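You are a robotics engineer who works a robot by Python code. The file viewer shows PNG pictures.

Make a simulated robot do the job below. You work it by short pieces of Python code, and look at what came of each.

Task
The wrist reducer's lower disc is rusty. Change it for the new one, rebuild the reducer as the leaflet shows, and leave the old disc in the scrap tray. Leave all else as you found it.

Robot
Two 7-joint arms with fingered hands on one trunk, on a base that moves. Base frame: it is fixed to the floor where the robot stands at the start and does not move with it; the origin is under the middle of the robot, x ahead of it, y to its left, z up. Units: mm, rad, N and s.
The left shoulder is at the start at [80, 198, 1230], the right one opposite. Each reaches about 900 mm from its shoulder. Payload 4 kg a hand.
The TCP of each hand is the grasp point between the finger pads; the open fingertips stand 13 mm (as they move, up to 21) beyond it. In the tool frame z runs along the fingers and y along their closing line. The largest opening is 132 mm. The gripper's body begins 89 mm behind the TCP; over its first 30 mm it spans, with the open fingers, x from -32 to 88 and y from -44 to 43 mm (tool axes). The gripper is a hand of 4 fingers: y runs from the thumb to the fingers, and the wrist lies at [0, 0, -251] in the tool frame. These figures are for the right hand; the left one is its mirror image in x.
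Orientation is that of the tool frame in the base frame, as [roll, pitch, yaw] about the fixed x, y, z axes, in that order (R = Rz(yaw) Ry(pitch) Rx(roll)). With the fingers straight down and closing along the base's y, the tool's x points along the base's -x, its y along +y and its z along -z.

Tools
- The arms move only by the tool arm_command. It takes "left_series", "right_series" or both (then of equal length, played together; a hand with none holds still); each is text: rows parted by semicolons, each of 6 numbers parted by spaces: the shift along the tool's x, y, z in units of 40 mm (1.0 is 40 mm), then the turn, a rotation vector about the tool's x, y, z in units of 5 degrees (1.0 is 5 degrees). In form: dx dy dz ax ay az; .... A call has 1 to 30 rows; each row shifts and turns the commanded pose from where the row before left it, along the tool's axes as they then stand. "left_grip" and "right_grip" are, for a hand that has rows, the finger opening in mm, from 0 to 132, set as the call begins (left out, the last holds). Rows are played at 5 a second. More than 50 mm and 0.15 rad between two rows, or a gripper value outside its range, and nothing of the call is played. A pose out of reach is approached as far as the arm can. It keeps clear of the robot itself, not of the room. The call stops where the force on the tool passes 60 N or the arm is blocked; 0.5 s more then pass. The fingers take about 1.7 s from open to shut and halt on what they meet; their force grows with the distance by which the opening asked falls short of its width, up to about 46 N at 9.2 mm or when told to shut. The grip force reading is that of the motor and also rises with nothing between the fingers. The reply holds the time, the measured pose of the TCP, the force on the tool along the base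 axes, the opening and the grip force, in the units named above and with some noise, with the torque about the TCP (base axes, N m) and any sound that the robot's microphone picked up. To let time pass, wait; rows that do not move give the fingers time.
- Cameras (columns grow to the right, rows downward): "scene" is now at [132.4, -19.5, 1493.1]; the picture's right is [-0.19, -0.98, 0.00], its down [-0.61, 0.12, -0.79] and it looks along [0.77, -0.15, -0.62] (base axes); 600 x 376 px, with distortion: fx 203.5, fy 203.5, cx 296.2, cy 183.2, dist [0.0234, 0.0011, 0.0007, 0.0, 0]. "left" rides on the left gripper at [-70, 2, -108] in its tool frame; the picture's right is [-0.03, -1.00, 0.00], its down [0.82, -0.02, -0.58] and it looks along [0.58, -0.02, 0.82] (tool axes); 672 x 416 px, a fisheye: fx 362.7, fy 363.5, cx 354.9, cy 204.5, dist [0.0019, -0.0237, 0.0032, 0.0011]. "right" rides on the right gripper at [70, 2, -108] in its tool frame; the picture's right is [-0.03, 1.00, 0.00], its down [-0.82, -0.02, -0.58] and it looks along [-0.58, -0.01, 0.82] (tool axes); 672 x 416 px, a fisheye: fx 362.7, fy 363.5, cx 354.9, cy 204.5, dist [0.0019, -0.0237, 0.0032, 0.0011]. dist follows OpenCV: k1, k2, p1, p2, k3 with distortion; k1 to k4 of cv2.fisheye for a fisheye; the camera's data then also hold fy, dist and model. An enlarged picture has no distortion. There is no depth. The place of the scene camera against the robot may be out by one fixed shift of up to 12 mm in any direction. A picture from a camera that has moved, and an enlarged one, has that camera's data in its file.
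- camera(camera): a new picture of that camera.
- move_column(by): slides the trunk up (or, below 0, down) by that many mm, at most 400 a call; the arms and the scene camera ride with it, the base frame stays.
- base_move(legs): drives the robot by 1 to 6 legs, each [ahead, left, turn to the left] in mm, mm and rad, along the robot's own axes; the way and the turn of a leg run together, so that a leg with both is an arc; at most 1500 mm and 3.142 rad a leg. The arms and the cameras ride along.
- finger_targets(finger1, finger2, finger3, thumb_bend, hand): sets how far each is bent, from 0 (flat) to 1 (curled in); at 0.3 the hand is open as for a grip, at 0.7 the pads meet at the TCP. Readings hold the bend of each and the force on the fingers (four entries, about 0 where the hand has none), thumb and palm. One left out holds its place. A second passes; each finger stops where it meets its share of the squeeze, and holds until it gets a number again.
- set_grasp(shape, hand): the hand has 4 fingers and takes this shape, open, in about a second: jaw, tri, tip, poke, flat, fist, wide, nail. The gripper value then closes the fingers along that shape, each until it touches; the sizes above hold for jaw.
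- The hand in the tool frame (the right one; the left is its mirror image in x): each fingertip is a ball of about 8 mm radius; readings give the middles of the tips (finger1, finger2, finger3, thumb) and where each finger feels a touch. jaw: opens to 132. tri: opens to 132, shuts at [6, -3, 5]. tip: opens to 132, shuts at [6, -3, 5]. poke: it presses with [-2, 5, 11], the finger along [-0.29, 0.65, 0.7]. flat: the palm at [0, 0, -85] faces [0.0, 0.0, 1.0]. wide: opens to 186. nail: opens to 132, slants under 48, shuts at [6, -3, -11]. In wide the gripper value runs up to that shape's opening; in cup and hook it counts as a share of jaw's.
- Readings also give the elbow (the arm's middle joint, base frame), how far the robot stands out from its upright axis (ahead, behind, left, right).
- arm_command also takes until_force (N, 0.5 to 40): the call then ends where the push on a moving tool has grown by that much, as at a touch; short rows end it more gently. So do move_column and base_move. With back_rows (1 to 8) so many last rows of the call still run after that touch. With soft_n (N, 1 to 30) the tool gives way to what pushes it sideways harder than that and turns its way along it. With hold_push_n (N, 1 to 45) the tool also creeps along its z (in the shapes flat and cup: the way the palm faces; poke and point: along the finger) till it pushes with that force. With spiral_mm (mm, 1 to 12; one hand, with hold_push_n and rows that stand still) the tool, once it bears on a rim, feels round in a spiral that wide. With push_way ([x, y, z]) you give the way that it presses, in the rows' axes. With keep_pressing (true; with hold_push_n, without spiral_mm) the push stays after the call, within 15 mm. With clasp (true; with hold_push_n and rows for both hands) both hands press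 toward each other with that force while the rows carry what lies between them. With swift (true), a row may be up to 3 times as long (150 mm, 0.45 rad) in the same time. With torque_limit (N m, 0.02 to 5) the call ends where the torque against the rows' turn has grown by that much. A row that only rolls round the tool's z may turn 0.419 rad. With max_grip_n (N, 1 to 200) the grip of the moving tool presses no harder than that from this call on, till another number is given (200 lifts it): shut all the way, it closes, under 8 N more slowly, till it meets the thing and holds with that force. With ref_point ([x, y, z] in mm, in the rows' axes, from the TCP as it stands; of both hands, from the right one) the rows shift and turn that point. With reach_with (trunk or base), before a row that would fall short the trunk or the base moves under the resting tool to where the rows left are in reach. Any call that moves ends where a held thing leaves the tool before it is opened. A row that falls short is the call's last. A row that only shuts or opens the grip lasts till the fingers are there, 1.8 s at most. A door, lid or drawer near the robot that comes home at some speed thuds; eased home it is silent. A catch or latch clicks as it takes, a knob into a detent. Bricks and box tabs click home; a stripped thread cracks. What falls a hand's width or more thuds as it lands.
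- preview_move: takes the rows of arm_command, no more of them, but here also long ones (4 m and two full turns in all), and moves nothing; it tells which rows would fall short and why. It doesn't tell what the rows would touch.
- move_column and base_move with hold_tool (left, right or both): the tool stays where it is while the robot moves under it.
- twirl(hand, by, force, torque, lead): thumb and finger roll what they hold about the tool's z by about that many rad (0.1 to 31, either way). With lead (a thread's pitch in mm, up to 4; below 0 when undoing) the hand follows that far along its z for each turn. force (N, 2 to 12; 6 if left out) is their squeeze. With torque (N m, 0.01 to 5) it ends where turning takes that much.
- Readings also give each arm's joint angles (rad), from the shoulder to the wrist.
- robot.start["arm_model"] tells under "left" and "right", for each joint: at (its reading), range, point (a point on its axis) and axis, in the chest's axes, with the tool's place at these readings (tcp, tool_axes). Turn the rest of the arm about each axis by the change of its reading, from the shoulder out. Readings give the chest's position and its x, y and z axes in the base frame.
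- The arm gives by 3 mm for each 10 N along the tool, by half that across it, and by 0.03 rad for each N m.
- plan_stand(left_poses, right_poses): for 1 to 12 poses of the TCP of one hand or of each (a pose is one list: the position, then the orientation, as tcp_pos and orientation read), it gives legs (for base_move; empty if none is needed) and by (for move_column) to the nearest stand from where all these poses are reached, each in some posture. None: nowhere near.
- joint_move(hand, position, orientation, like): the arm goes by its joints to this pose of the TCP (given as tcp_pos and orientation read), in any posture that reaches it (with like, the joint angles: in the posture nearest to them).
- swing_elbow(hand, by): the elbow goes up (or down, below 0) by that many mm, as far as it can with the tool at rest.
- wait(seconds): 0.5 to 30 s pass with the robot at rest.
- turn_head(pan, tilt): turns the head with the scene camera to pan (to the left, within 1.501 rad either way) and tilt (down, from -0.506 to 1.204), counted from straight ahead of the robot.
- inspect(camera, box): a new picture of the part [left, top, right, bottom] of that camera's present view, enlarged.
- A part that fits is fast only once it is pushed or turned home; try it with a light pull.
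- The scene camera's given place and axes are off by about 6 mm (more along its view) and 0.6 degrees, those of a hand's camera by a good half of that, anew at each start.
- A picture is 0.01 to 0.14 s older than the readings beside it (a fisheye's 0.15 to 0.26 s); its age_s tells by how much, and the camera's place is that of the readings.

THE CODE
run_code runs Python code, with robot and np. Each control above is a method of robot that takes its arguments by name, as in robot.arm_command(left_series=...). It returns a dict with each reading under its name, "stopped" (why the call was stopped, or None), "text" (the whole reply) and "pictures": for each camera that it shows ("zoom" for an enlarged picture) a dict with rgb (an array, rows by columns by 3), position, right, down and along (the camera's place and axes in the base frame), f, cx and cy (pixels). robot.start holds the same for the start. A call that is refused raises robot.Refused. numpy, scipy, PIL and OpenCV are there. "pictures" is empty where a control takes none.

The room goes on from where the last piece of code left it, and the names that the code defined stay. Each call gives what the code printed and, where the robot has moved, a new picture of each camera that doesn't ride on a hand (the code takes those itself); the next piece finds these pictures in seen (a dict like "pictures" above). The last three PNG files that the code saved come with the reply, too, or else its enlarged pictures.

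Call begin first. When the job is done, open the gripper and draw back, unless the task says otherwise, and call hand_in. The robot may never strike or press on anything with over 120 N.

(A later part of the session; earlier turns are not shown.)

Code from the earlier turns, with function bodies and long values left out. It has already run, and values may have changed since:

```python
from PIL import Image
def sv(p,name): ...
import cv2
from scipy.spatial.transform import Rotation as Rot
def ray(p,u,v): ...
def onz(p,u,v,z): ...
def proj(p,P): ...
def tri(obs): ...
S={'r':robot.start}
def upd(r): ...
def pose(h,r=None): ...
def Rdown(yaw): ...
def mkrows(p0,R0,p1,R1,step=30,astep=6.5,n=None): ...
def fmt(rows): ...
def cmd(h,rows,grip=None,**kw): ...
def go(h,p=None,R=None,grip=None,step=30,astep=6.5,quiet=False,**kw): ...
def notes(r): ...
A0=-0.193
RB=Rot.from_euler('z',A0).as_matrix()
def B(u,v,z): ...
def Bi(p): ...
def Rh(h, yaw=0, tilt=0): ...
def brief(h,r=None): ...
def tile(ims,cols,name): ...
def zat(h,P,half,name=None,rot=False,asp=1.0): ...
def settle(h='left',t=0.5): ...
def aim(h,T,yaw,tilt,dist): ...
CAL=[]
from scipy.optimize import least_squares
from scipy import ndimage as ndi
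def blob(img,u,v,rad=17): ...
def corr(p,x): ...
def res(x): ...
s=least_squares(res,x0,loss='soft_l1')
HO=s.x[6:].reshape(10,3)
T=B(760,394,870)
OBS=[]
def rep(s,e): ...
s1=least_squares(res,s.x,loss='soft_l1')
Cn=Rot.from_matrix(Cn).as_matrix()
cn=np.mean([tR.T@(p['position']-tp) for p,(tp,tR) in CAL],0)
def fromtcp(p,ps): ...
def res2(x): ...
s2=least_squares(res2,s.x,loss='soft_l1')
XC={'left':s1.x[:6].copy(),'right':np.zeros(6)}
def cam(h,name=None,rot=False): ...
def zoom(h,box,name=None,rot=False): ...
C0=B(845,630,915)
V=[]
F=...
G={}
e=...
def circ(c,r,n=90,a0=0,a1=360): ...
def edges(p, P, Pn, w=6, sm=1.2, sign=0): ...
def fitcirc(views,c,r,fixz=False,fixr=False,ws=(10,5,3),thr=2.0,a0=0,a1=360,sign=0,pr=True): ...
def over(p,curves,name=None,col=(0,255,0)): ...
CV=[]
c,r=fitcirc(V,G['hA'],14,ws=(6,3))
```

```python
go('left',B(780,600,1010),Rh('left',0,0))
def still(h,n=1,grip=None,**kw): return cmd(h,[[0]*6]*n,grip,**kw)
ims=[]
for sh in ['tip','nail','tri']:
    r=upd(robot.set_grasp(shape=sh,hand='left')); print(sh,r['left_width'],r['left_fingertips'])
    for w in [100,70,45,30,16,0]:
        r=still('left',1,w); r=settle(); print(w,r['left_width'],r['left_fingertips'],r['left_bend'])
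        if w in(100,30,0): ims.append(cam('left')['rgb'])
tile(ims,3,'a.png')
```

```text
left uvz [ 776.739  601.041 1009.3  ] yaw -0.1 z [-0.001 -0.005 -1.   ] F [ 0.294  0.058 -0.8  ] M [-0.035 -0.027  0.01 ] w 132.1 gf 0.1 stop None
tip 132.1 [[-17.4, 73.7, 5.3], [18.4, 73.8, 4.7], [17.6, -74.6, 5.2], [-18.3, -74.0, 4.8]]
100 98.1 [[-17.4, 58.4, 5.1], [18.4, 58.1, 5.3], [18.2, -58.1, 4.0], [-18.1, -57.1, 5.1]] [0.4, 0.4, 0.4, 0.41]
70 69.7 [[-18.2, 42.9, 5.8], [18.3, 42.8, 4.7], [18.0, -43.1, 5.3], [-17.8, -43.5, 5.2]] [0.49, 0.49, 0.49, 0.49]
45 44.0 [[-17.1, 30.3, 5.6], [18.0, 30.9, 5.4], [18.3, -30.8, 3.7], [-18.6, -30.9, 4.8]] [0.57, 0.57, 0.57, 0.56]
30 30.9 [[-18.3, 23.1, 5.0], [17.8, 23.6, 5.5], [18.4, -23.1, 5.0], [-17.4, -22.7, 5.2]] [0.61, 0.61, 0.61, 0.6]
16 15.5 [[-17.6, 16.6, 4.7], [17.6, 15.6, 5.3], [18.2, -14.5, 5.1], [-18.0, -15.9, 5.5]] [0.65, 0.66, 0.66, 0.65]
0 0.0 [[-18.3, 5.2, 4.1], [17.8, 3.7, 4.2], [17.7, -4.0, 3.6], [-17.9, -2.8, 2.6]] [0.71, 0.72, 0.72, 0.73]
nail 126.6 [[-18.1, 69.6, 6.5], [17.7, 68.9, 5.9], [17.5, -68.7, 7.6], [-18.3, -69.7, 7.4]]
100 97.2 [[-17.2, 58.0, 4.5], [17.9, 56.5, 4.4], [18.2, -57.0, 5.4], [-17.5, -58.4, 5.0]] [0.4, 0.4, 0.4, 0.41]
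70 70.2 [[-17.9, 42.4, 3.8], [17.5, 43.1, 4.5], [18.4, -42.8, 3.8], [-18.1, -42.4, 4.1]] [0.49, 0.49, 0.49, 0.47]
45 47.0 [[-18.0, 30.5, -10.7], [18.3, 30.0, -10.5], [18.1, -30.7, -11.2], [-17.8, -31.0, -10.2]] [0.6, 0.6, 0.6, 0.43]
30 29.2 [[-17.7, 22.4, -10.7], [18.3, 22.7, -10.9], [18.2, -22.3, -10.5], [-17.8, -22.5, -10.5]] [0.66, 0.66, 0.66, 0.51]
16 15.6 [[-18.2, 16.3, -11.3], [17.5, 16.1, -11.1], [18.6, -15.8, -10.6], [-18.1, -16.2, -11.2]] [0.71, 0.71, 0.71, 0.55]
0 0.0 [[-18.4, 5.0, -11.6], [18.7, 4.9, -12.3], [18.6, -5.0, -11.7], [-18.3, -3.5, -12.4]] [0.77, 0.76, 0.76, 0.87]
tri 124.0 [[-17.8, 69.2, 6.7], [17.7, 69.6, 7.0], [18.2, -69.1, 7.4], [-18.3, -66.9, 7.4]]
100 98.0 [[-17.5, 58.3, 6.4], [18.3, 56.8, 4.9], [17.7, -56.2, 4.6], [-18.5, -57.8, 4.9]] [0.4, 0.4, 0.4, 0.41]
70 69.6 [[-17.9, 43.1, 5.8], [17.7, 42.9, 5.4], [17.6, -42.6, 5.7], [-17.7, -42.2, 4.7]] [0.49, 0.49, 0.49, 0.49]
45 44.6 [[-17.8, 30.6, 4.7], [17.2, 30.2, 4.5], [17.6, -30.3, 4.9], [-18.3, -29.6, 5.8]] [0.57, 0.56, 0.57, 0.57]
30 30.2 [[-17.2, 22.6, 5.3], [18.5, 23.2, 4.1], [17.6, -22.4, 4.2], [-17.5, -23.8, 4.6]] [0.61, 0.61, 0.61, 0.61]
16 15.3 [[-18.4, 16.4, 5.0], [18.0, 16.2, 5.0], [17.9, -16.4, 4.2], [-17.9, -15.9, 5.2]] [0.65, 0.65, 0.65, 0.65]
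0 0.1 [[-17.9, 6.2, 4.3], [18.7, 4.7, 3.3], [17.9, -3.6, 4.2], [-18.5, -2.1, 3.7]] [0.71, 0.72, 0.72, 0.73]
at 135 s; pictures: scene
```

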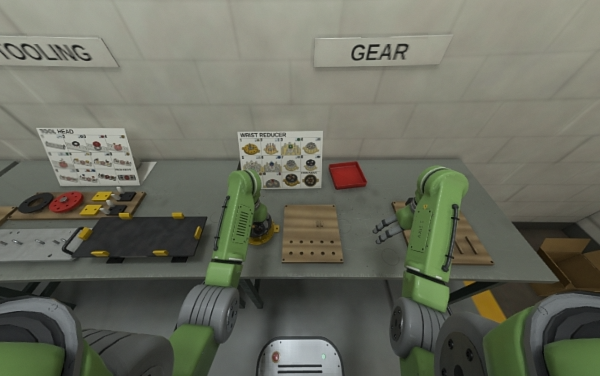

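View /workdir/runs/start0/a.png

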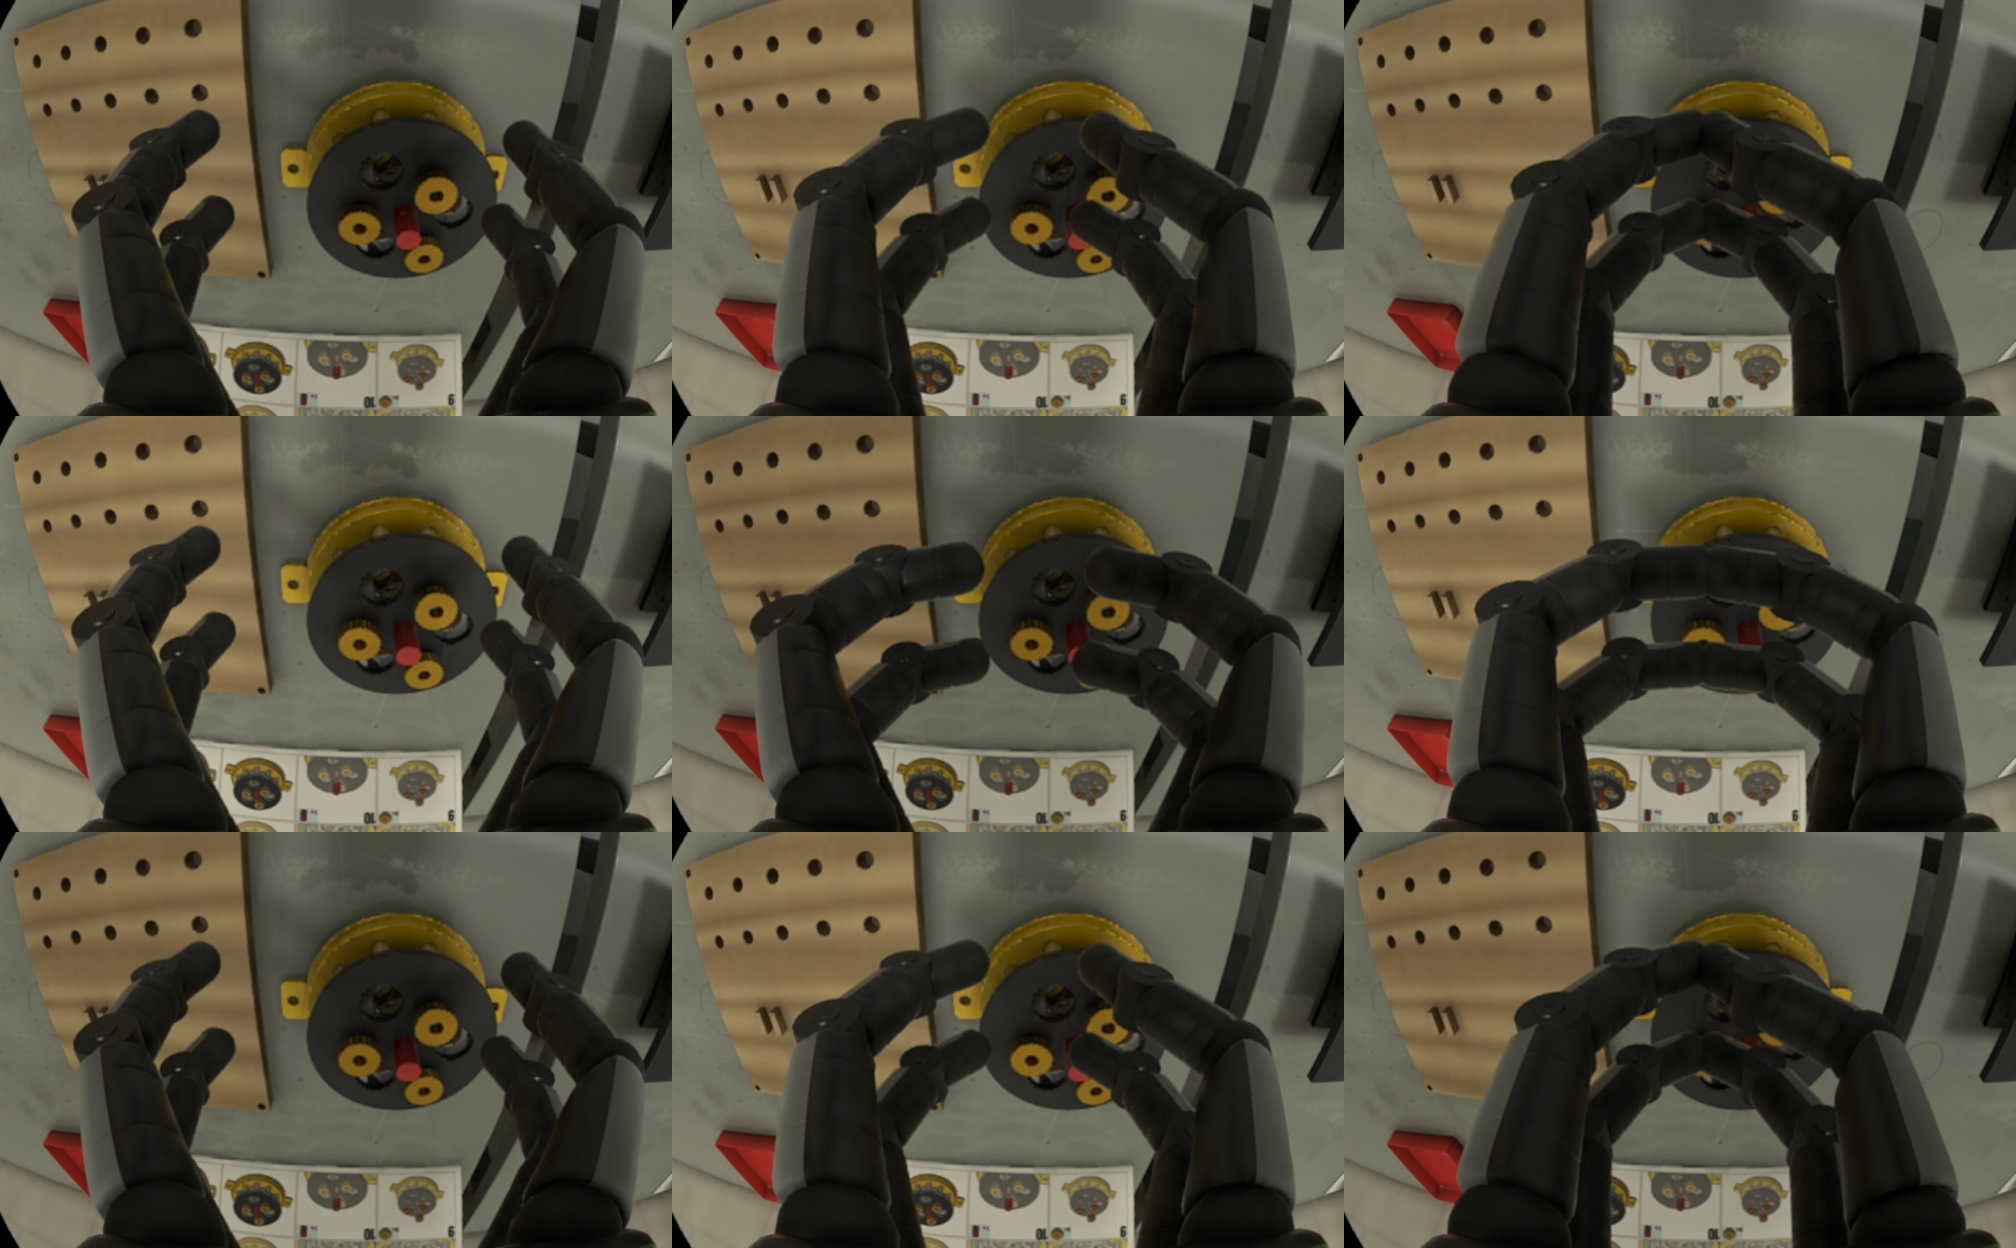

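```python
r=upd(robot.set_grasp(shape='jaw',hand='left'))
go('left',B(860,400,960),Rh('left',0,0),grip=30)
xm=(s1.x[:6]+s2.x[:6])/2
cT=np.array([-70,2,-108.])+Cn@xm[:3]; CT=Cn@Rot.from_rotvec(xm[3:]/1000).as_matrix()
def tcam(p):
    q=dict(p); q['position']=cT.copy(); q['right'],q['down'],q['along']=CT.T; return q
def ballout(p,c,r=8,n=40):
    d=np.array(c)-p['position']; L=np.linalg.norm(d); d/=L
    a=np.cross(d,[0.1,0.2,1]); a/=np.linalg.norm(a); b=np.cross(d,a); t=np.linspace(0,2*np.pi,n,endpoint=False)
    return np.array(c)-d*r*r/L+r*np.sqrt(1-r*r/L/L)*(np.outer(np.cos(t),a)+np.outer(np.sin(t),b))
def tips(h='left',n=4):
    return np.mean([settle()[h+'_fingertips'] for i in range(n)],0)
FT=[]
for w in [30,80]:
    still('left',1,w); tp=tips(n=6); print(tp)
    z=tcam(zoom('left',[355-(110 if w==30 else 180),70,355+(110 if w==30 else 180),270])); FT.append((z,tp))
tile([over(z,[ballout(z,t) for t in tp]) for z,tp in FT],1,'a.png')
sv(zoom('scene',[280,150,400,250]),'b.png')
```

```text
left uvz [860.365 400.457 960.7  ] yaw -0.0 z [ 0.004  0.003 -1.   ] F [-0.024 -0.922  0.   ] M [-0.023  0.016 -0.02 ] w 30.9 gf 0.0 stop None
[[-17.9  21.9   5.2]
 [ 18.4  23.5   5.2]
 [ 18.2 -22.5   5.8]
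 [-18.6 -22.8   4.9]]
[[-17.8  47.1   5.4]
 [ 18.3  48.2   4.6]
 [ 18.9 -47.4   5.4]
 [-18.6 -48.7   4.9]]
at 146 s; pictures: scene, a.png, b.png
```

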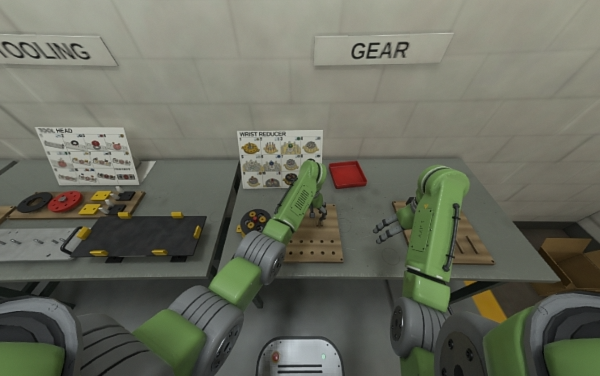

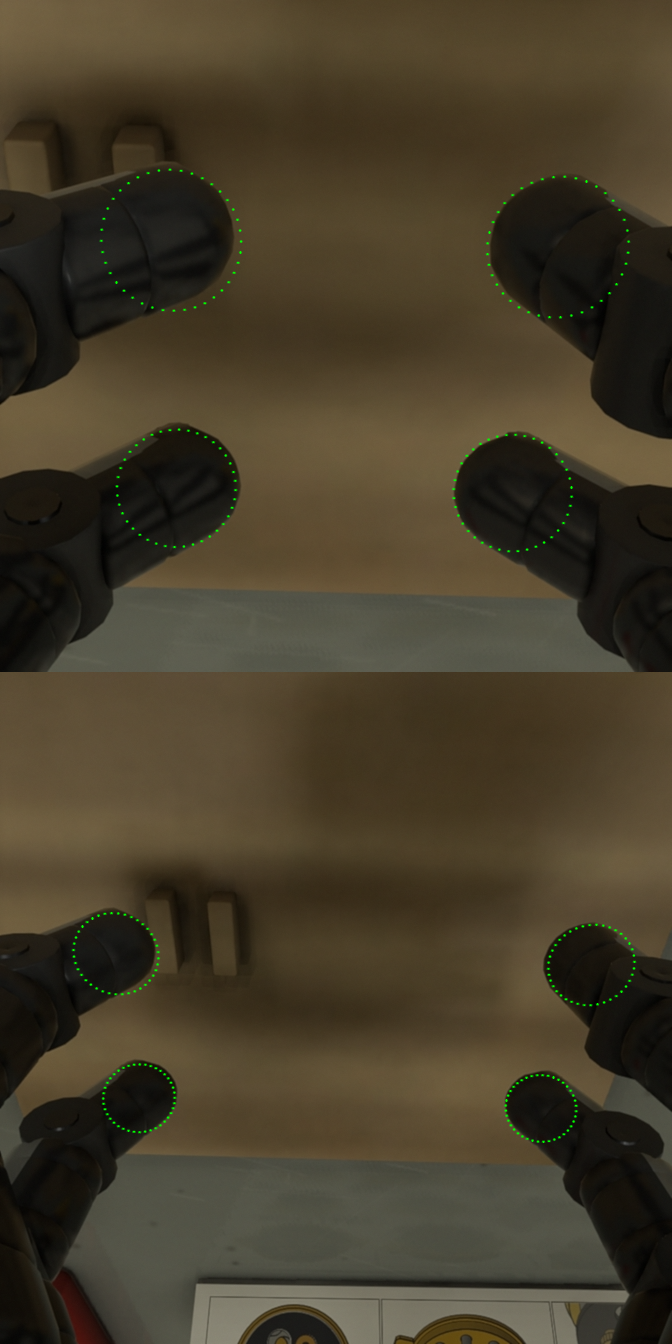

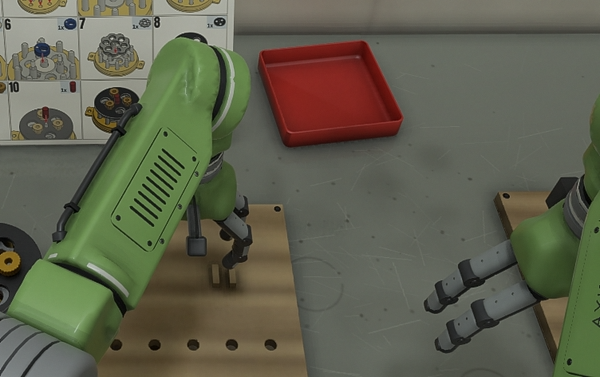

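```python
C=B(857.5,633.7,0)
go('left',B(740,480,980),Rh('left',0,15),grip=110)
go('left',B(750,633,945),Rh('left',0,42)); settle()
zS=zat('left',C+[0,0,905],125)
CV=[circ(C+[0,0,943],8,20),circ(C+[0,0,913],68,60)]+[circ(np.r_[G[k][:2],933],14,24) for k in['nA','nB','nC']]
tile([zS['rgb'],over(zS,CV)],2,'a.png'); print(Bi(zS['position']))
```

```text
left uvz [740.398 480.431 980.6  ] yaw -0.1 z [ 0.257  0.    -0.966] F [-0.275 -0.156  0.   ] M [0.029 0.006 0.   ] w 109.1 gf 0.1 stop None
left uvz [751.539 632.492 945.5  ] yaw 0.3 z [ 0.669 -0.001 -0.743] F [-0.433 -0.39  -1.2  ] M [-0.01  -0.002 -0.02 ] w 109.1 gf 0.0 stop None
[629.939 627.75  977.869]
at 151 s; pictures: scene, a.png
```

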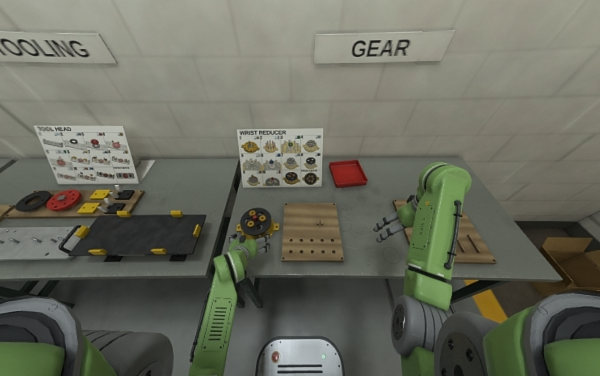

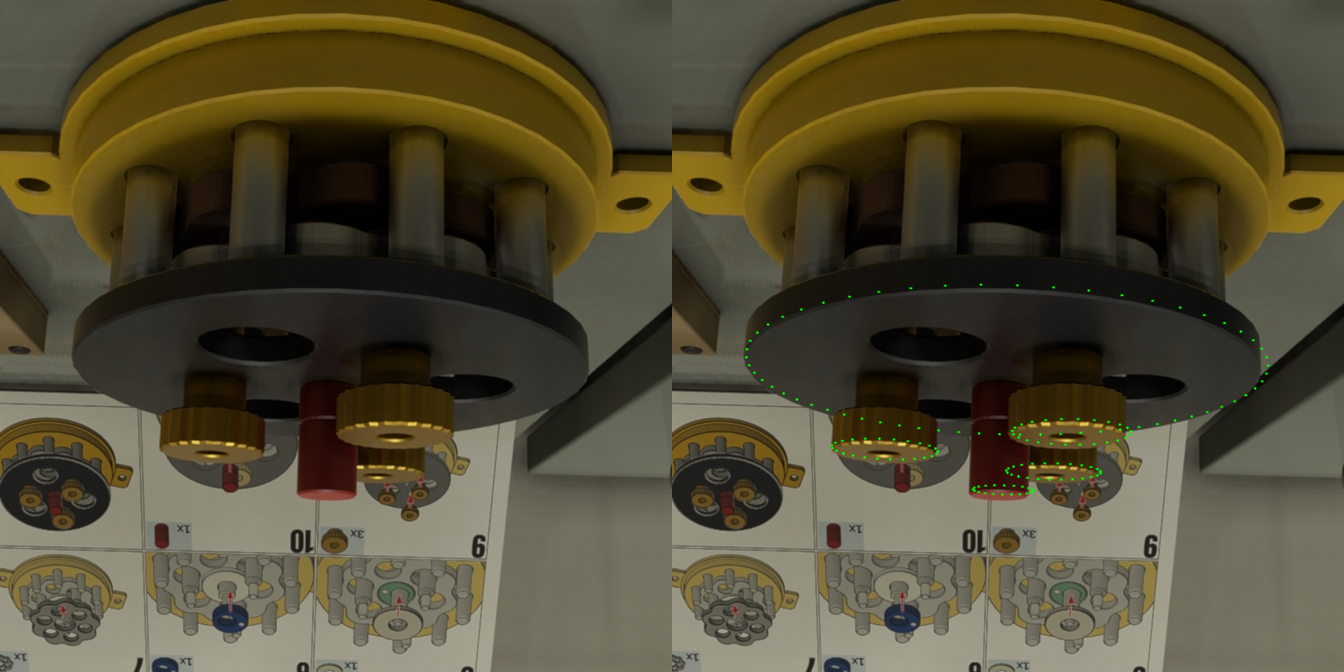

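```python
def hp(p,h='left'):
    q=dict(p); tp,tR=pose(h); q['position']=tp+tR@cT; q['right'],q['down'],q['along']=(tR@CT).T; q['tcp']=(tp,tR); return q
def cam(h,name=None):
    p=robot.camera(camera=h)['pictures'][h]
    if h=='left': p=hp(p)
    elif h in XC: p=corr(p,XC[h])
    if name: sv(p,name)
    return p
def zoom(h,box,name=None):
    p=robot.inspect(camera=h,box=[int(round(b)) for b in box])['pictures']['zoom']
    if h=='left': p=hp(p)
    elif h in XC: p=corr(p,XC[h])
    if name: sv(p,name)
    return p
def zat(h,P,half,name=None,asp=1.0):
    p=cam(h); u,v=proj(p,P)[0]
    H,W=p['rgb'].shape[:2]
    l,t,r_,b=u-half,v-half*asp,u+half,v+half*asp
    if l<0: r_-=l;l=0
    if t<0: b-=t;t=0
    if r_>W: l-=r_-W;r_=W
    if b>H: t-=b-H;b=H
    return zoom(h,[max(l,0),max(t,0),r_,b],name)
def goto(p,R,tol=0.35,n=3,h='left',**kw):
    r=go(h,p,R,quiet=True,**kw)
    for i in range(n):
        if r['stopped']: break
        settle(h); p0,R0=pose(h)
        if np.linalg.norm(p0-p)<tol and np.linalg.norm(Rot.from_matrix(R0.T@R).as_rotvec())<0.003: break
        r=go(h,p,R,quiet=True)
    if r['stopped'] or 'out of reach' in r['text']: brief(h,r)
    settle(h); brief(h); return r
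def tipsw(h='left'):
    p,R=pose(h); return p+np.array(S['r'][h+'_fingertips'])@R.T
def drawtips(p): return [ballout(p,t,n=24) for t in tipsw()]
go('left',B(760,620,1000),Rh('left',0,15),grip=34)
Rk=Rh('left',30,0)
goto(C+[0,0,965]-Rk@[18,0,0],Rk)
z=zat('left',C+[0,0,935],110)
ck,rk=fitcirc([z],C+[0,0,944],7.6,fixz=True,ws=(14,8,4))
CV=[circ(ck,rk,30)]
for k in ['nA','nB','nC']:
    c,r=fitcirc([z],np.r_[G[k][:2],934],4.2,fixz=True,ws=(10,5,3)); CV.append(circ(c,r,20))
over(z,CV+drawtips(z),'a.png');
```

```text
left uvz [760.585 620.096 999.8  ] yaw -0.3 z [ 0.263 -0.001 -0.965] F [-0.455 -0.802 -0.3  ] M [ 0.031 -0.004  0.01 ] w 44.5 gf 4.5 stop None
left uvz [840.701 625.157 965.   ] yaw 30.1 z [ 0.003 -0.003 -1.   ] F [ 0.335  0.371 -0.3  ] M [-0.01  -0.002  0.01 ] w 34.2 gf 0.0 stop None
circle [858.24 632.53 944.  ] r 7.96 n 116 med 0.20
circle [857.97 601.59 934.  ] r 4.40 n 84 med 0.40
circle [831.37 647.6  934.  ] r 4.26 n 108 med 0.29
circle [884.41 647.82 934.  ] r 4.29 n 120 med 0.23
at 157 s; pictures: scene, a.png
```

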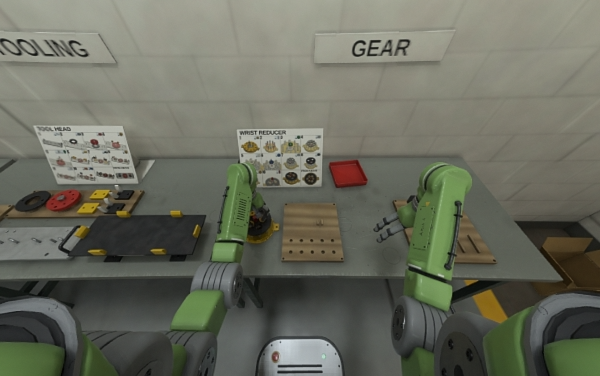

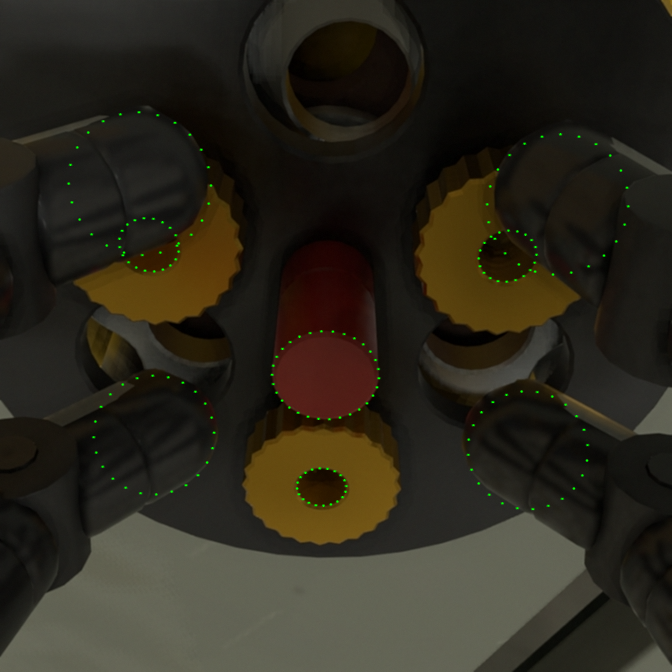

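```python
def rel(d,h='left',n=1,grip=None,**kw):
    p,R=pose(h); dd=R.T@B(*d)/n
    return cmd(h,[list(dd/40)+[0,0,0]]*n,grip,**kw)
tot=np.zeros(3)
for d in [(0.5,0,0)]*4+[(-0.5,0,0)]*6+[(0,0.5,0)]*4+[(0,-0.5,0)]*5:
    r=rel(d); tot+=d; a=Bi(pose('left')[0]); settle()
    z=zat('left',C+[0,0,935],110); ck,rk=fitcirc([z],ck,8,fixz=True,ws=(14,8,4),pr=False)
    print(tot,a,Bi(pose('left')[0]),Bi(ck-pose('left')[0]),round(rk,2))
```

```text
[0.5 0.  0. ] [843.368 625.067 965.2  ] [843.387 624.969 965.4  ] [ 16.819   8.433 -21.4  ] 8.03
[1. 0. 0.] [843.488 625.498 965.7  ] [843.469 625.596 965.6  ] [ 16.65    7.649 -21.6  ] 8.01
[1.5 0.  0. ] [842.95  623.559 966.2  ] [842.95  623.559 966.2  ] [ 15.752   8.201 -22.2  ] 8.05
[2. 0. 0.] [842.95  623.559 966.2  ] [842.95  623.559 966.2  ] [ 15.743   8.146 -22.2  ] 8.03
[1.5 0.  0. ] [842.95  623.559 966.2  ] [842.95  623.559 966.2  ] [ 15.743   8.151 -22.2  ] 8.04
[1. 0. 0.] [843.048 623.578 966.2  ] [842.95  623.559 966.2  ] [ 15.742   8.157 -22.2  ] 8.04
[0.5 0.  0. ] [841.937 625.093 964.2  ] [841.937 625.093 964.1  ] [ 15.227   7.589 -20.1  ] 7.87
[0. 0. 0.] [841.839 625.074 964.2  ] [841.839 625.074 964.1  ] [ 15.225   7.563 -20.1  ] 7.88
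[-0.5  0.   0. ] [840.761 625.373 965.6  ] [840.742 625.471 965.5  ] [ 16.738   7.274 -21.5  ] 7.94
[-1.  0.  0.] [840.345 624.374 966.5  ] [840.443 624.393 966.5  ] [ 18.036   7.944 -22.5  ] 7.99
[-1.   0.5  0. ] [842.133 625.131 966.2  ] [842.133 625.131 966.2  ] [ 17.981   7.351 -22.2  ] 8.03
[-1.  1.  0.] [842.114 625.229 966.2  ] [842.133 625.131 966.2  ] [ 18.064   7.407 -22.2  ] 8.02
[-1.   1.5  0. ] [840.256 626.395 966.2  ] [840.335 626.512 966.2  ] [ 17.798   6.677 -22.2  ] 8.01
[-1.  2.  0.] [840.335 626.512 966.2  ] [840.335 626.512 966.2  ] [ 17.785   6.658 -22.2  ] 8.0
[-1.   1.5  0. ] [840.335 626.512 966.2  ] [840.335 626.512 966.2  ] [ 17.785   6.669 -22.2  ] 8.0
[-1.  1.  0.] [841.822 625.682 965.6  ] [841.841 625.584 965.7  ] [ 17.701   7.033 -21.7  ] 8.01
[-1.   0.5  0. ] [841.86  625.485 965.8  ] [842.016 625.21  966.   ] [ 17.605   7.383 -22.   ] 8.01
[-1.  0.  0.] [841.668 626.467 965.4  ] [841.726 626.172 965.7  ] [ 17.495   8.009 -21.7  ] 8.01
[-1.  -0.5  0. ] [841.647 626.055 965.7  ] [841.872 623.858 965.7  ] [ 17.202   8.311 -21.7  ] 8.01
at 174 s; pictures: scene, 311_zoom.png, 315_zoom.png, 319_zoom.png
```

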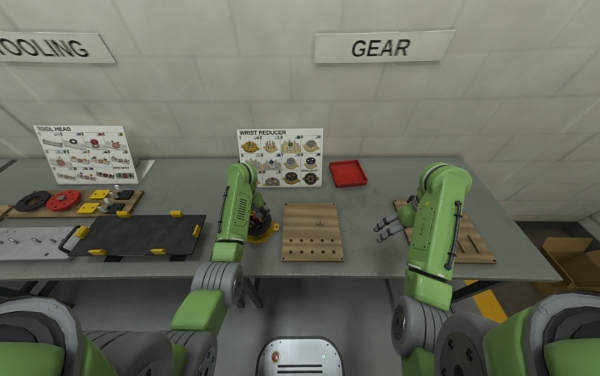

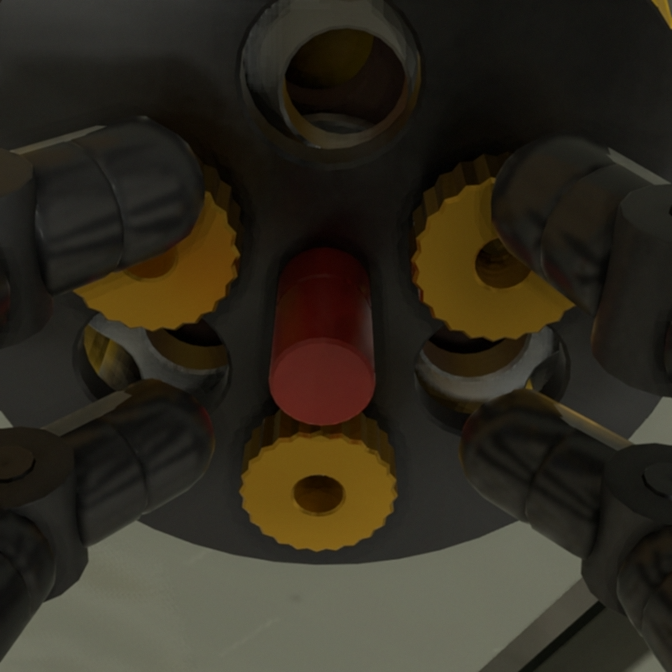

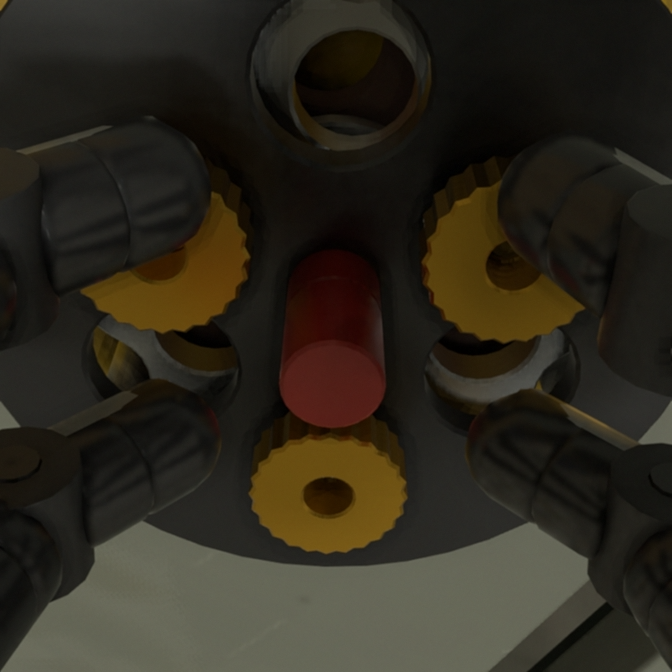

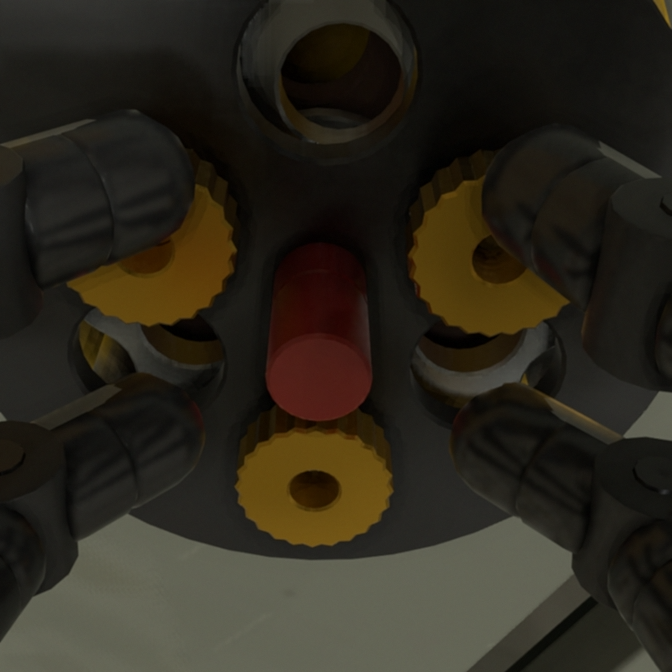

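```python
def rawpose(h,r):
    return np.array(r[h+'_tcp_pos'],float),Rot.from_euler('xyz',r[h+'_orientation']).as_matrix()
EST={h:dict(p=rawpose(h,S['r'])[0],R=rawpose(h,S['r'])[1],v=0.7,vr=1e-5,last=rawpose(h,S['r'])[0]) for h in['left','right']}
def kupd(h,r):
    E=EST[h]; p,R=rawpose(h,r)
    if np.linalg.norm(p-E['p'])>4.5: E['v']+=100
    rv=Rot.from_matrix(E['R'].T@R).as_rotvec()
    if np.linalg.norm(rv)>0.02: E['vr']+=1
    if np.linalg.norm(p-E['last'])<0.35 and E['v']<1 and E['vr']<2e-5: return
    k=E['v']/(E['v']+0.7); E['p']=E['p']+k*(p-E['p']); E['v']*=1-k
    k=E['vr']/(E['vr']+1e-5); E['R']=E['R']@Rot.from_rotvec(k*rv).as_matrix(); E['vr']*=1-k
    E['last']=p
def upd(r,lost=()):
    if 'left_tcp_pos' in r:
        S['r']=r
        for h in EST:
            if h in lost: EST[h]['v']+=100; EST[h]['vr']+=1e-4
            kupd(h,r)
    return r
def pose(h,r=None): return EST[h]['p'].copy(),EST[h]['R'].copy()
def cmd(h,rows,grip=None,**kw):
    a={h+'_series':fmt(rows)}
    if grip is not None: a[h+'_grip']=grip
    r=robot.arm_command(**a,**kw)
    E=EST[h]; ref=np.array(kw.get('ref_point',[0,0,0]),float); D=0;A=0
    for w in rows:
        q=E['p']+E['R']@ref+E['R']@(np.array(w[:3])*40)
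        E['R']=E['R']@Rot.from_rotvec(np.radians(np.array(w[3:])*5)).as_matrix(); E['p']=q-E['R']@ref
        D+=np.linalg.norm(w[:3])*40; A+=np.linalg.norm(w[3:])*5
    if D+A>0: E['v']+=0.03+(0.005*D)**2+(0.01*A)**2; E['vr']+=2e-7+(2e-5*D)**2+(5e-5*A)**2
    lost=r['stopped'] or 'out of reach' in r['text'] or 'hold_push_n' in kw or 'soft_n' in kw
    return upd(r,(h,) if lost else ())
def goto(p,R,h='left',**kw):
    r=go(h,p,R,quiet=True,**kw)
    if r['stopped'] or 'out of reach' in r['text']: brief(h,r)
    settle(h); brief(h); return r
def Cc(c,r,n=90,a0=0,a1=360): return (circ(c,r,n,a0,a1),circ(c,r+.5,n,a0,a1))
def fitmodel(views,curves,free=(0,1,2),ws=(14,8,4,2.5),thr=2.0,c0=None,x0=None,pr=True,mask=None):
    # x = dx,dy,dz (bench axes), yaw(deg) about c0, tilt about u, tilt about v (deg)
    if isinstance(views,dict): views=[views]
    x=np.zeros(6) if x0 is None else np.array(x0,float); free=list(free)
    c0=np.mean(curves[0][0],0) if c0 is None else np.array(c0)
    def T(P,x):
        Rm=RB@Rot.from_rotvec(np.radians([x[4],x[5],0])).as_matrix()@Rot.from_euler('z',x[3],degrees=True).as_matrix()@RB.T
        return (P-c0)@Rm.T+c0+B(*x[:3])
    PP=np.concatenate([c[0] for c in curves])
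    for w in ws:
        E=[]
        for p in views:
            e=[edges(p,T(P,x),T(Pn,x),w) for P,Pn in curves]
            q,n,st=[np.concatenate(k) for k in zip(*e)]
            if mask is not None: st=st*mask(p,T(PP,x))
            E.append((q,n,st))
        def f(y):
            z=x.copy(); z[free]=y; P=T(PP,z)
            return np.concatenate([(((proj(p,P)-q)*n).sum(1))[st>thr] for p,(q,n,st) in zip(views,E)])
        s=least_squares(f,x[free],loss='cauchy',f_scale=max(0.8,w/4)); x[free]=s.x
    e=f(s.x)
    if pr: print('fit',x.round(2),'n',len(e),'of',len(PP)*len(views),'med %.2f'%np.median(abs(e)))
    return x,[T(c[0],x) for c in curves]
def pol(r,a,z=0): return B(r*np.cos(np.radians(a)),r*np.sin(np.radians(a)),z)
NA={'A':-89.5,'B':150.5,'C':30.5}
def topmodel(C):
    M=[Cc(C+[0,0,944],8,60)]
    for a in NA.values(): M+=[Cc(C+pol(31,a,934),4.3,30),Cc(C+pol(31,a,934),13.7,50)]
    return M
still('left',1,22)
for d in [(1,0,0),(0,1,0),(-1,0,0),(0,-1,0)]: rel(d)
settle()
z=zat('left',C+[0,0,935],110); x,cv=fitmodel(z,topmodel(C)); brief('left')
Ck=C+B(*x[:3])
goto(Ck+[0,0,952]-Rk@[18,0,0],Rk)
z=zat('left',C+[0,0,935],110); x,cv=fitmodel(z,topmodel(Ck)); over(z,[c[::2] for c in cv]+drawtips(z),'a.png')
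Ck=Ck+B(*x[:3]); tp,tR=pose('left'); print('knob top in tool',tR.T@(Ck+[0,0,944]-tp), Bi(Ck))
```

```text
fit [ 1.69 -1.56 -1.63  0.    0.    0.  ] n 202 of 300 med 0.94
left uvz [841.541 623.807 965.656] yaw 30.1 z [ 0.003 -0.003 -1.   ] F [ 0.314 -0.041  0.5  ] M [0.006 0.022 0.   ] w 21.5 gf 0.0 stop None
left uvz [843.785 623.158 950.426] yaw 30.0 z [ 0.     0.001 -1.   ] F [-0.742  0.67   0.   ] M [-0.006 -0.022  0.01 ] w 21.5 gf 0.0 stop None
fit [ 0.3   0.5  -0.51  0.    0.    0.  ] n 220 of 300 med 0.86
knob top in tool [18.332 -0.372  8.58 ] [859.483 632.642  -2.146]
at 179 s; pictures: scene, a.png
```

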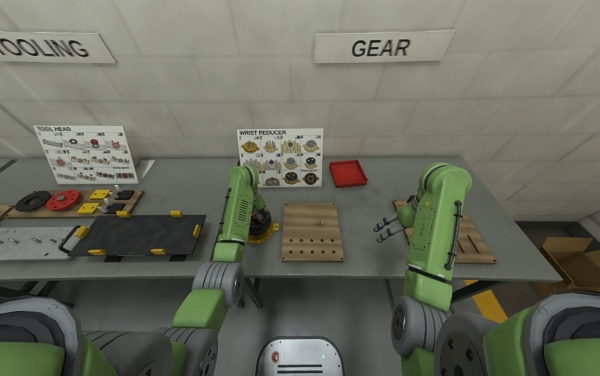

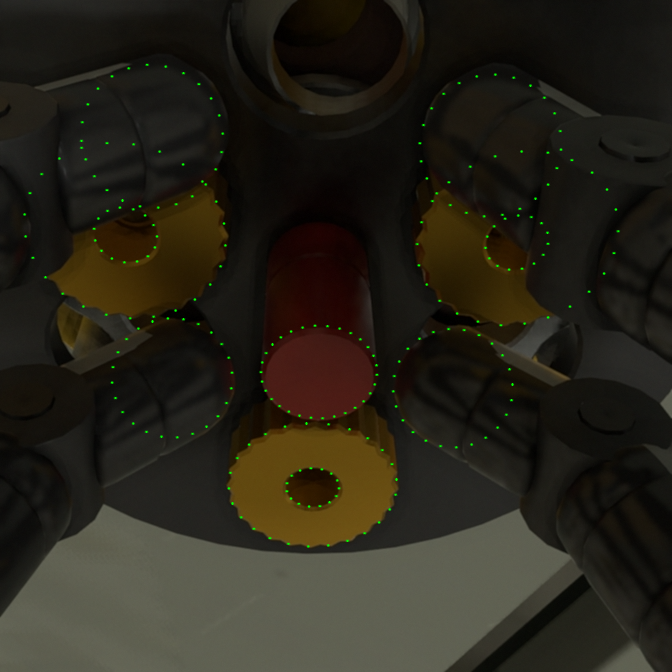

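```python
def creep(dz,step=0.5,uf=2.5,h='left',grip=None,**kw):
    n=int(np.ceil(abs(dz)/step)); z0=pose(h)[0][2]
    for i in range(0,n,30):
        m=min(30,n-i)
        r=rel((0,0,dz*m/n),h,n=m,grip=grip,until_force=uf,**kw)
        if r['stopped']: break
    brief(h,r); return r
r=creep(-9,0.5,2.5); print(r['text'])
settle(); brief('left')
z=zat('left',C+[0,0,935],110); x,cv=fitmodel(z,topmodel(Ck)); over(z,[c[::2] for c in cv]+drawtips(z),'a.png')
tp,tR=pose('left'); print('knob top in tool',tR.T@(Ck+B(*x[:3])+[0,0,944]-tp))
```

```text
left uvz [843.871 623.534 947.977] yaw 29.9 z [ 0.001  0.002 -1.   ] F [ 0.156 -0.275  1.7  ] M [-0.004  0.02   0.03 ] w 21.5 gf 0.0 stop stopped in row 8 (left hand): the force on the tool changed by as much as was asked; the commanded pose now lies on the row's line, as far along as the tool got
    ["stopped in row 8 (left hand): the force on the tool changed by as much as was asked; the commanded pose now lies on the row's line, as far along as the tool got"]
time: 181.5
left_tcp_pos: [947.8, 450.1, 948.0]
left_orientation: [-3.14, -0.002, 0.328]
left_ft_force: [0.1, -0.3, 1.7]
left_moment: [0.0, 0.02, 0.03]
left_width: 21.5
left_finger_force: 0.0
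left_shape: jaw
left_bend: [0.63, 0.64, 0.63, 0.64]
left_finger forces: [0.0, 0.9, 0.0, 0.0, 0.1, 0.1]
left_fingertips: [[-17.8, 20.1, 4.8], [18.3, 17.8, 5.1], [17.8, -18.4, 5.4], [-17.8, -18.6, 5.0]]
left_touch: [-, [13.6, 18.3, 13.7], -, -]
left_joint angles: [-0.051, 0.155, 0.628, 1.038, 2.3, 2.295, 1.302]
left_elbow: [649.4, 522.9, 1158.8]
right_tcp_pos: [718.2, -21.3, 1077.4]
right_orientation: [-3.141, 0.001, 2.951]
right_ft_force: [-0.2, 1.0, 0.6]
right_moment: [-0.04, -0.01, -0.01]
right_width: 131.8
right_finger_force: 0.1
right_shape: jaw
right_bend: [0.3, 0.3, 0.3, 0.3]
right_finger forces: [0.0, 0.1, 0.1, 0.1, 0.0, 0.0]
right_fingertips: [[18.2, 74.5, 5.0], [-17.6, 74.2, 5.4], [-18.1, -74.4, 4.5], [17.7, -73.7, 5.3]]
right_joint angles: [0.379, -0.557, 1.597, 1.007, 1.906, 2.796, -0.042]
right_elbow: [470.9, 136.3, 1223.5]
left joints allow a turn about the tool's z of: [4.538, -1.745]
trunk travel left (down, up): [-829.0, 11.0]
robot x, y, heading: [369.0, 381.4, -0.191]
stands out: [618.0, 275.0, 275.0, 415.0]
chest position: [370.9, 382.9, 1418.4]
chest axes: [[0.9821, -0.1885, -0.0021], [0.1885, 0.9821, 0.0002], [0.002, -0.0006, 1.0]]
head pan, tilt: [0.0, 0.852]
stopped in row 8 (left hand): the force on the tool changed by as much as was asked; the commanded pose now lies on the row's line, as far along as the tool got
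left uvz [843.871 623.534 947.977] yaw 29.9 z [ 0.001  0.002 -1.   ] F [0.768 0.761 0.5  ] M [-0.022  0.006  0.04 ] w 21.4 gf 0.1 stop None
fit [0.08 0.27 0.78 0.   0.   0.  ] n 217 of 300 med 0.92
knob top in tool [18.271 -0.313  5.377]
at 182 s; pictures: scene, a.png
```

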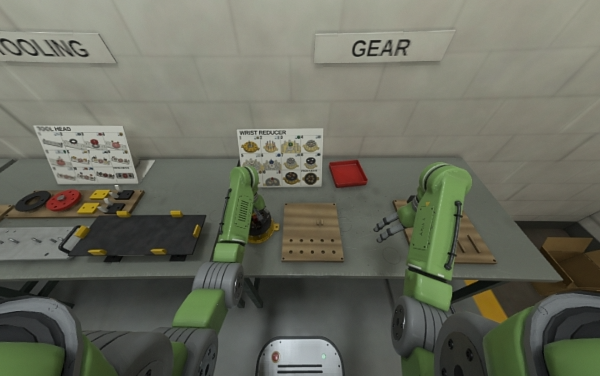

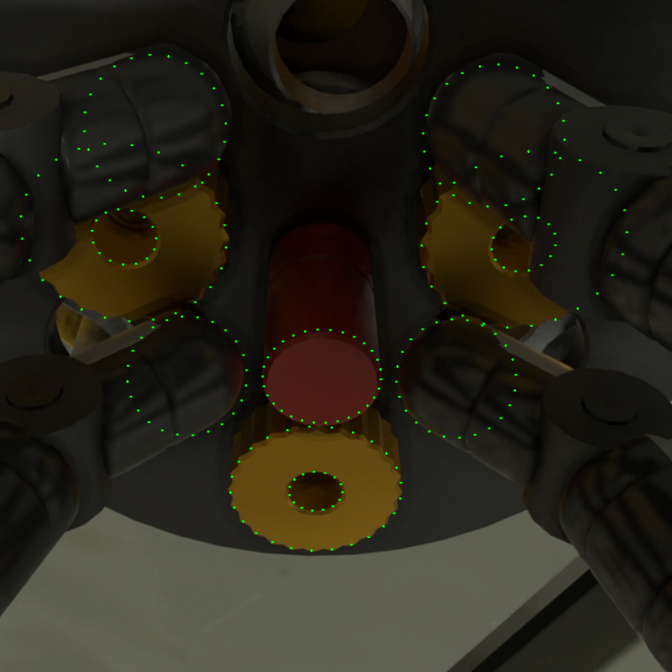

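```python
def fing(r=None,h='left'):
    r=r or S['r']
    print('  tips',r[h+'_fingertips'],'ff',r[h+'_finger forces'],[l for l in r['text'].split('\n') if l.startswith(h+'_touch')])
r=still('left',2,17); brief('left'); fing()
r=creep(-3,0.3,3.0); fing()
r=still('left',1,0,max_grip_n=12); r=settle(); brief('left'); fing()
z=zat('left',C+[0,0,935],80,'a.png')
```

```text
left uvz [843.607 623.584 947.789] yaw 29.9 z [ 0.001  0.002 -1.   ] F [0.079 0.117 0.2  ] M [ 0.016 -0.028 -0.02 ] w 16.8 gf 0.1 stop None
  tips [[-18.0, 15.9, 5.0], [17.5, 16.8, 5.3], [18.2, -17.4, 5.9], [-17.6, -15.9, 4.8]] ff [0.1, 0.4, 0.0, 0.0, 0.1, 0.0] ['left_touch: [-, [14.0, 17.9, 14.2], -, -]']
left uvz [843.609 623.299 945.18 ] yaw 29.9 z [ 0.001  0.002 -1.   ] F [ 0.252 -0.766  2.5  ] M [-0.016 -0.074  0.01 ] w 16.9 gf 0.1 stop None
  tips [[-18.0, 15.9, 5.0], [18.4, 15.6, 4.8], [18.5, -15.8, 5.8], [-17.6, -15.9, 4.8]] ff [0.0, 2.6, 0.1, 0.1, 0.0, 0.0] ['left_touch: [-, [14.0, 18.7, 12.0], -, -]']
left uvz [843.703 623.365 945.003] yaw 29.9 z [ 0.001  0.002 -1.   ] F [ 0.292 -0.452 -0.3  ] M [ 0.022 -0.006 -0.01 ] w 4.7 gf 11.7 stop None
  tips [[-18.1, 3.9, 3.9], [17.9, 12.4, 5.5], [18.3, -14.9, 4.6], [-17.6, -5.3, 4.2]] ff [0.0, 11.6, 10.8, 0.0, 0.1, 0.0] ['left_touch: [-, [17.8, 6.5, 5.0], [18.6, -8.7, 4.4], -]']
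at 187 s; pictures: scene, a.png
```

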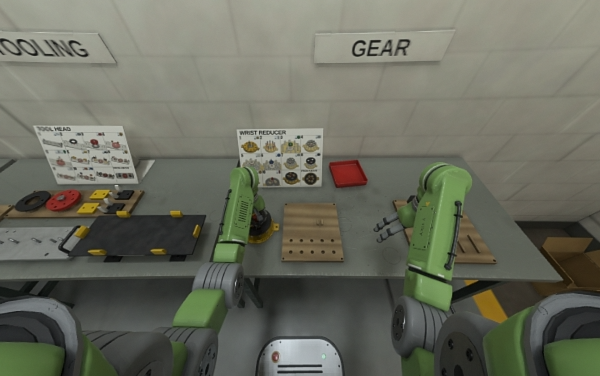

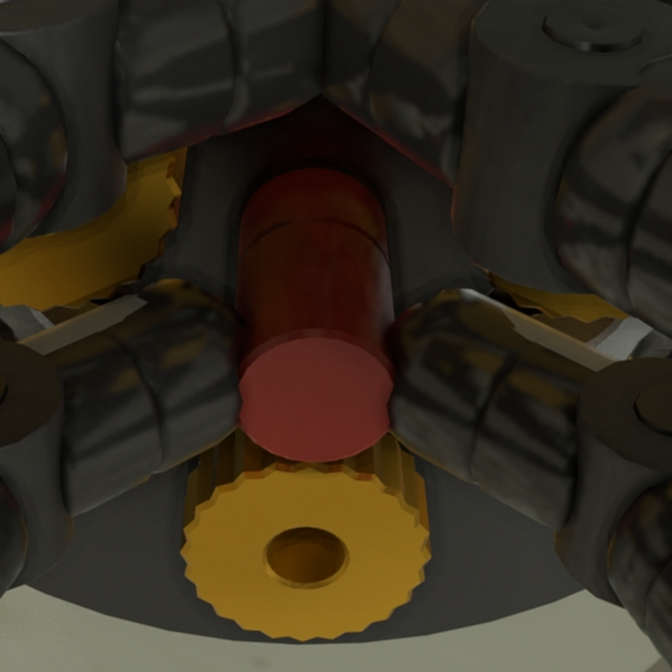

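```python
S['knob_pick']=pose('left')
r=creep(6,0.5,5); fing()
r=settle(); brief('left')
z=zat('left',C+[0,0,935],80,'a.png')
```

```text
left uvz [844.183 623.494 945.021] yaw 30.0 z [-0.002  0.002 -1.   ] F [-0.505  1.022 -1.9  ] M [-0.029  0.045  0.03 ] w 4.5 gf 12.0 stop stopped in row 8 (left hand): the force on the tool changed by as much as was asked; the commanded pose now lies on the row's line, as far along as the tool got
    ["stopped in row 8 (left hand): the force on the tool changed by as much as was asked; the commanded pose now lies on the row's line, as far along as the tool got"]
  tips [[-18.1, 3.9, 3.9], [17.9, 12.4, 5.5], [18.3, -14.9, 4.6], [-17.6, -5.3, 4.2]] ff [0.0, 11.1, 11.5, 0.0, 0.0, 0.0] ['left_touch: [-, [18.4, 7.0, 5.1], [18.6, -9.3, 4.4], -]']
left uvz [844.183 623.494 945.021] yaw 30.0 z [-0.002  0.002 -1.   ] F [ 0.275  0.156 -1.7  ] M [0.006 0.022 0.   ] w 4.5 gf 11.5 stop None
at 190 s; pictures: scene, a.png
```

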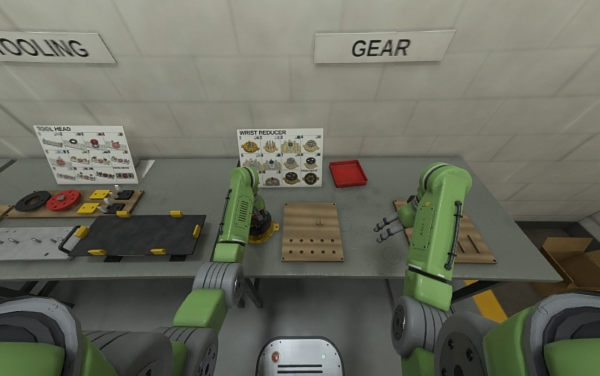

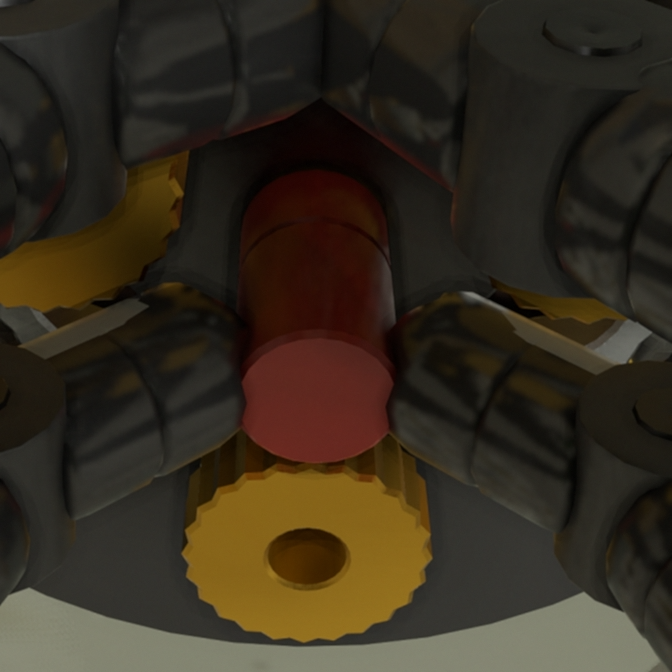

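```python
r=still('left',1,0,max_grip_n=24); r=settle(); brief('left'); fing()
r=creep(8,0.4,12); fing()
r=settle(); brief('left')
z=zat('left',C+[0,0,935],80,'a.png')
```

```text
left uvz [844.271 623.308 944.911] yaw 30.0 z [-0.003  0.003 -1.   ] F [ 0.254 -0.256 -1.7  ] M [-0.006  0.029  0.   ] w 4.1 gf 23.6 stop None
  tips [[-18.1, 3.9, 3.9], [18.4, 10.6, 4.6], [18.3, -14.9, 4.6], [-18.5, -4.7, 3.0]] ff [0.0, 22.3, 21.9, 0.0, 0.0, 0.0] ['left_touch: [-, [17.4, 6.5, 5.7], [18.7, -8.6, 4.7], -]']
left uvz [843.925 623.707 953.154] yaw 30.0 z [-0.002  0.003 -1.   ] F [ 0.61   0.527 -0.5  ] M [ 0.006 -0.029  0.03 ] w 3.7 gf 23.9 stop None
    ['heard: pop']
  tips [[-18.1, 3.9, 3.9], [17.1, 11.3, 5.1], [17.9, -12.2, 5.1], [-18.5, -4.7, 3.0]] ff [0.0, 22.8, 22.8, 0.0, 0.1, 0.1] ['left_touch: [-, [17.9, 6.0, 5.3], [18.4, -8.9, 5.9], -]']
left uvz [843.925 623.707 953.154] yaw 30.0 z [-0.002  0.003 -1.   ] F [-0.137  0.177  0.2  ] M [ 0.002 -0.01   0.02 ] w 3.7 gf 24.3 stop None
at 196 s; pictures: scene, a.png
```

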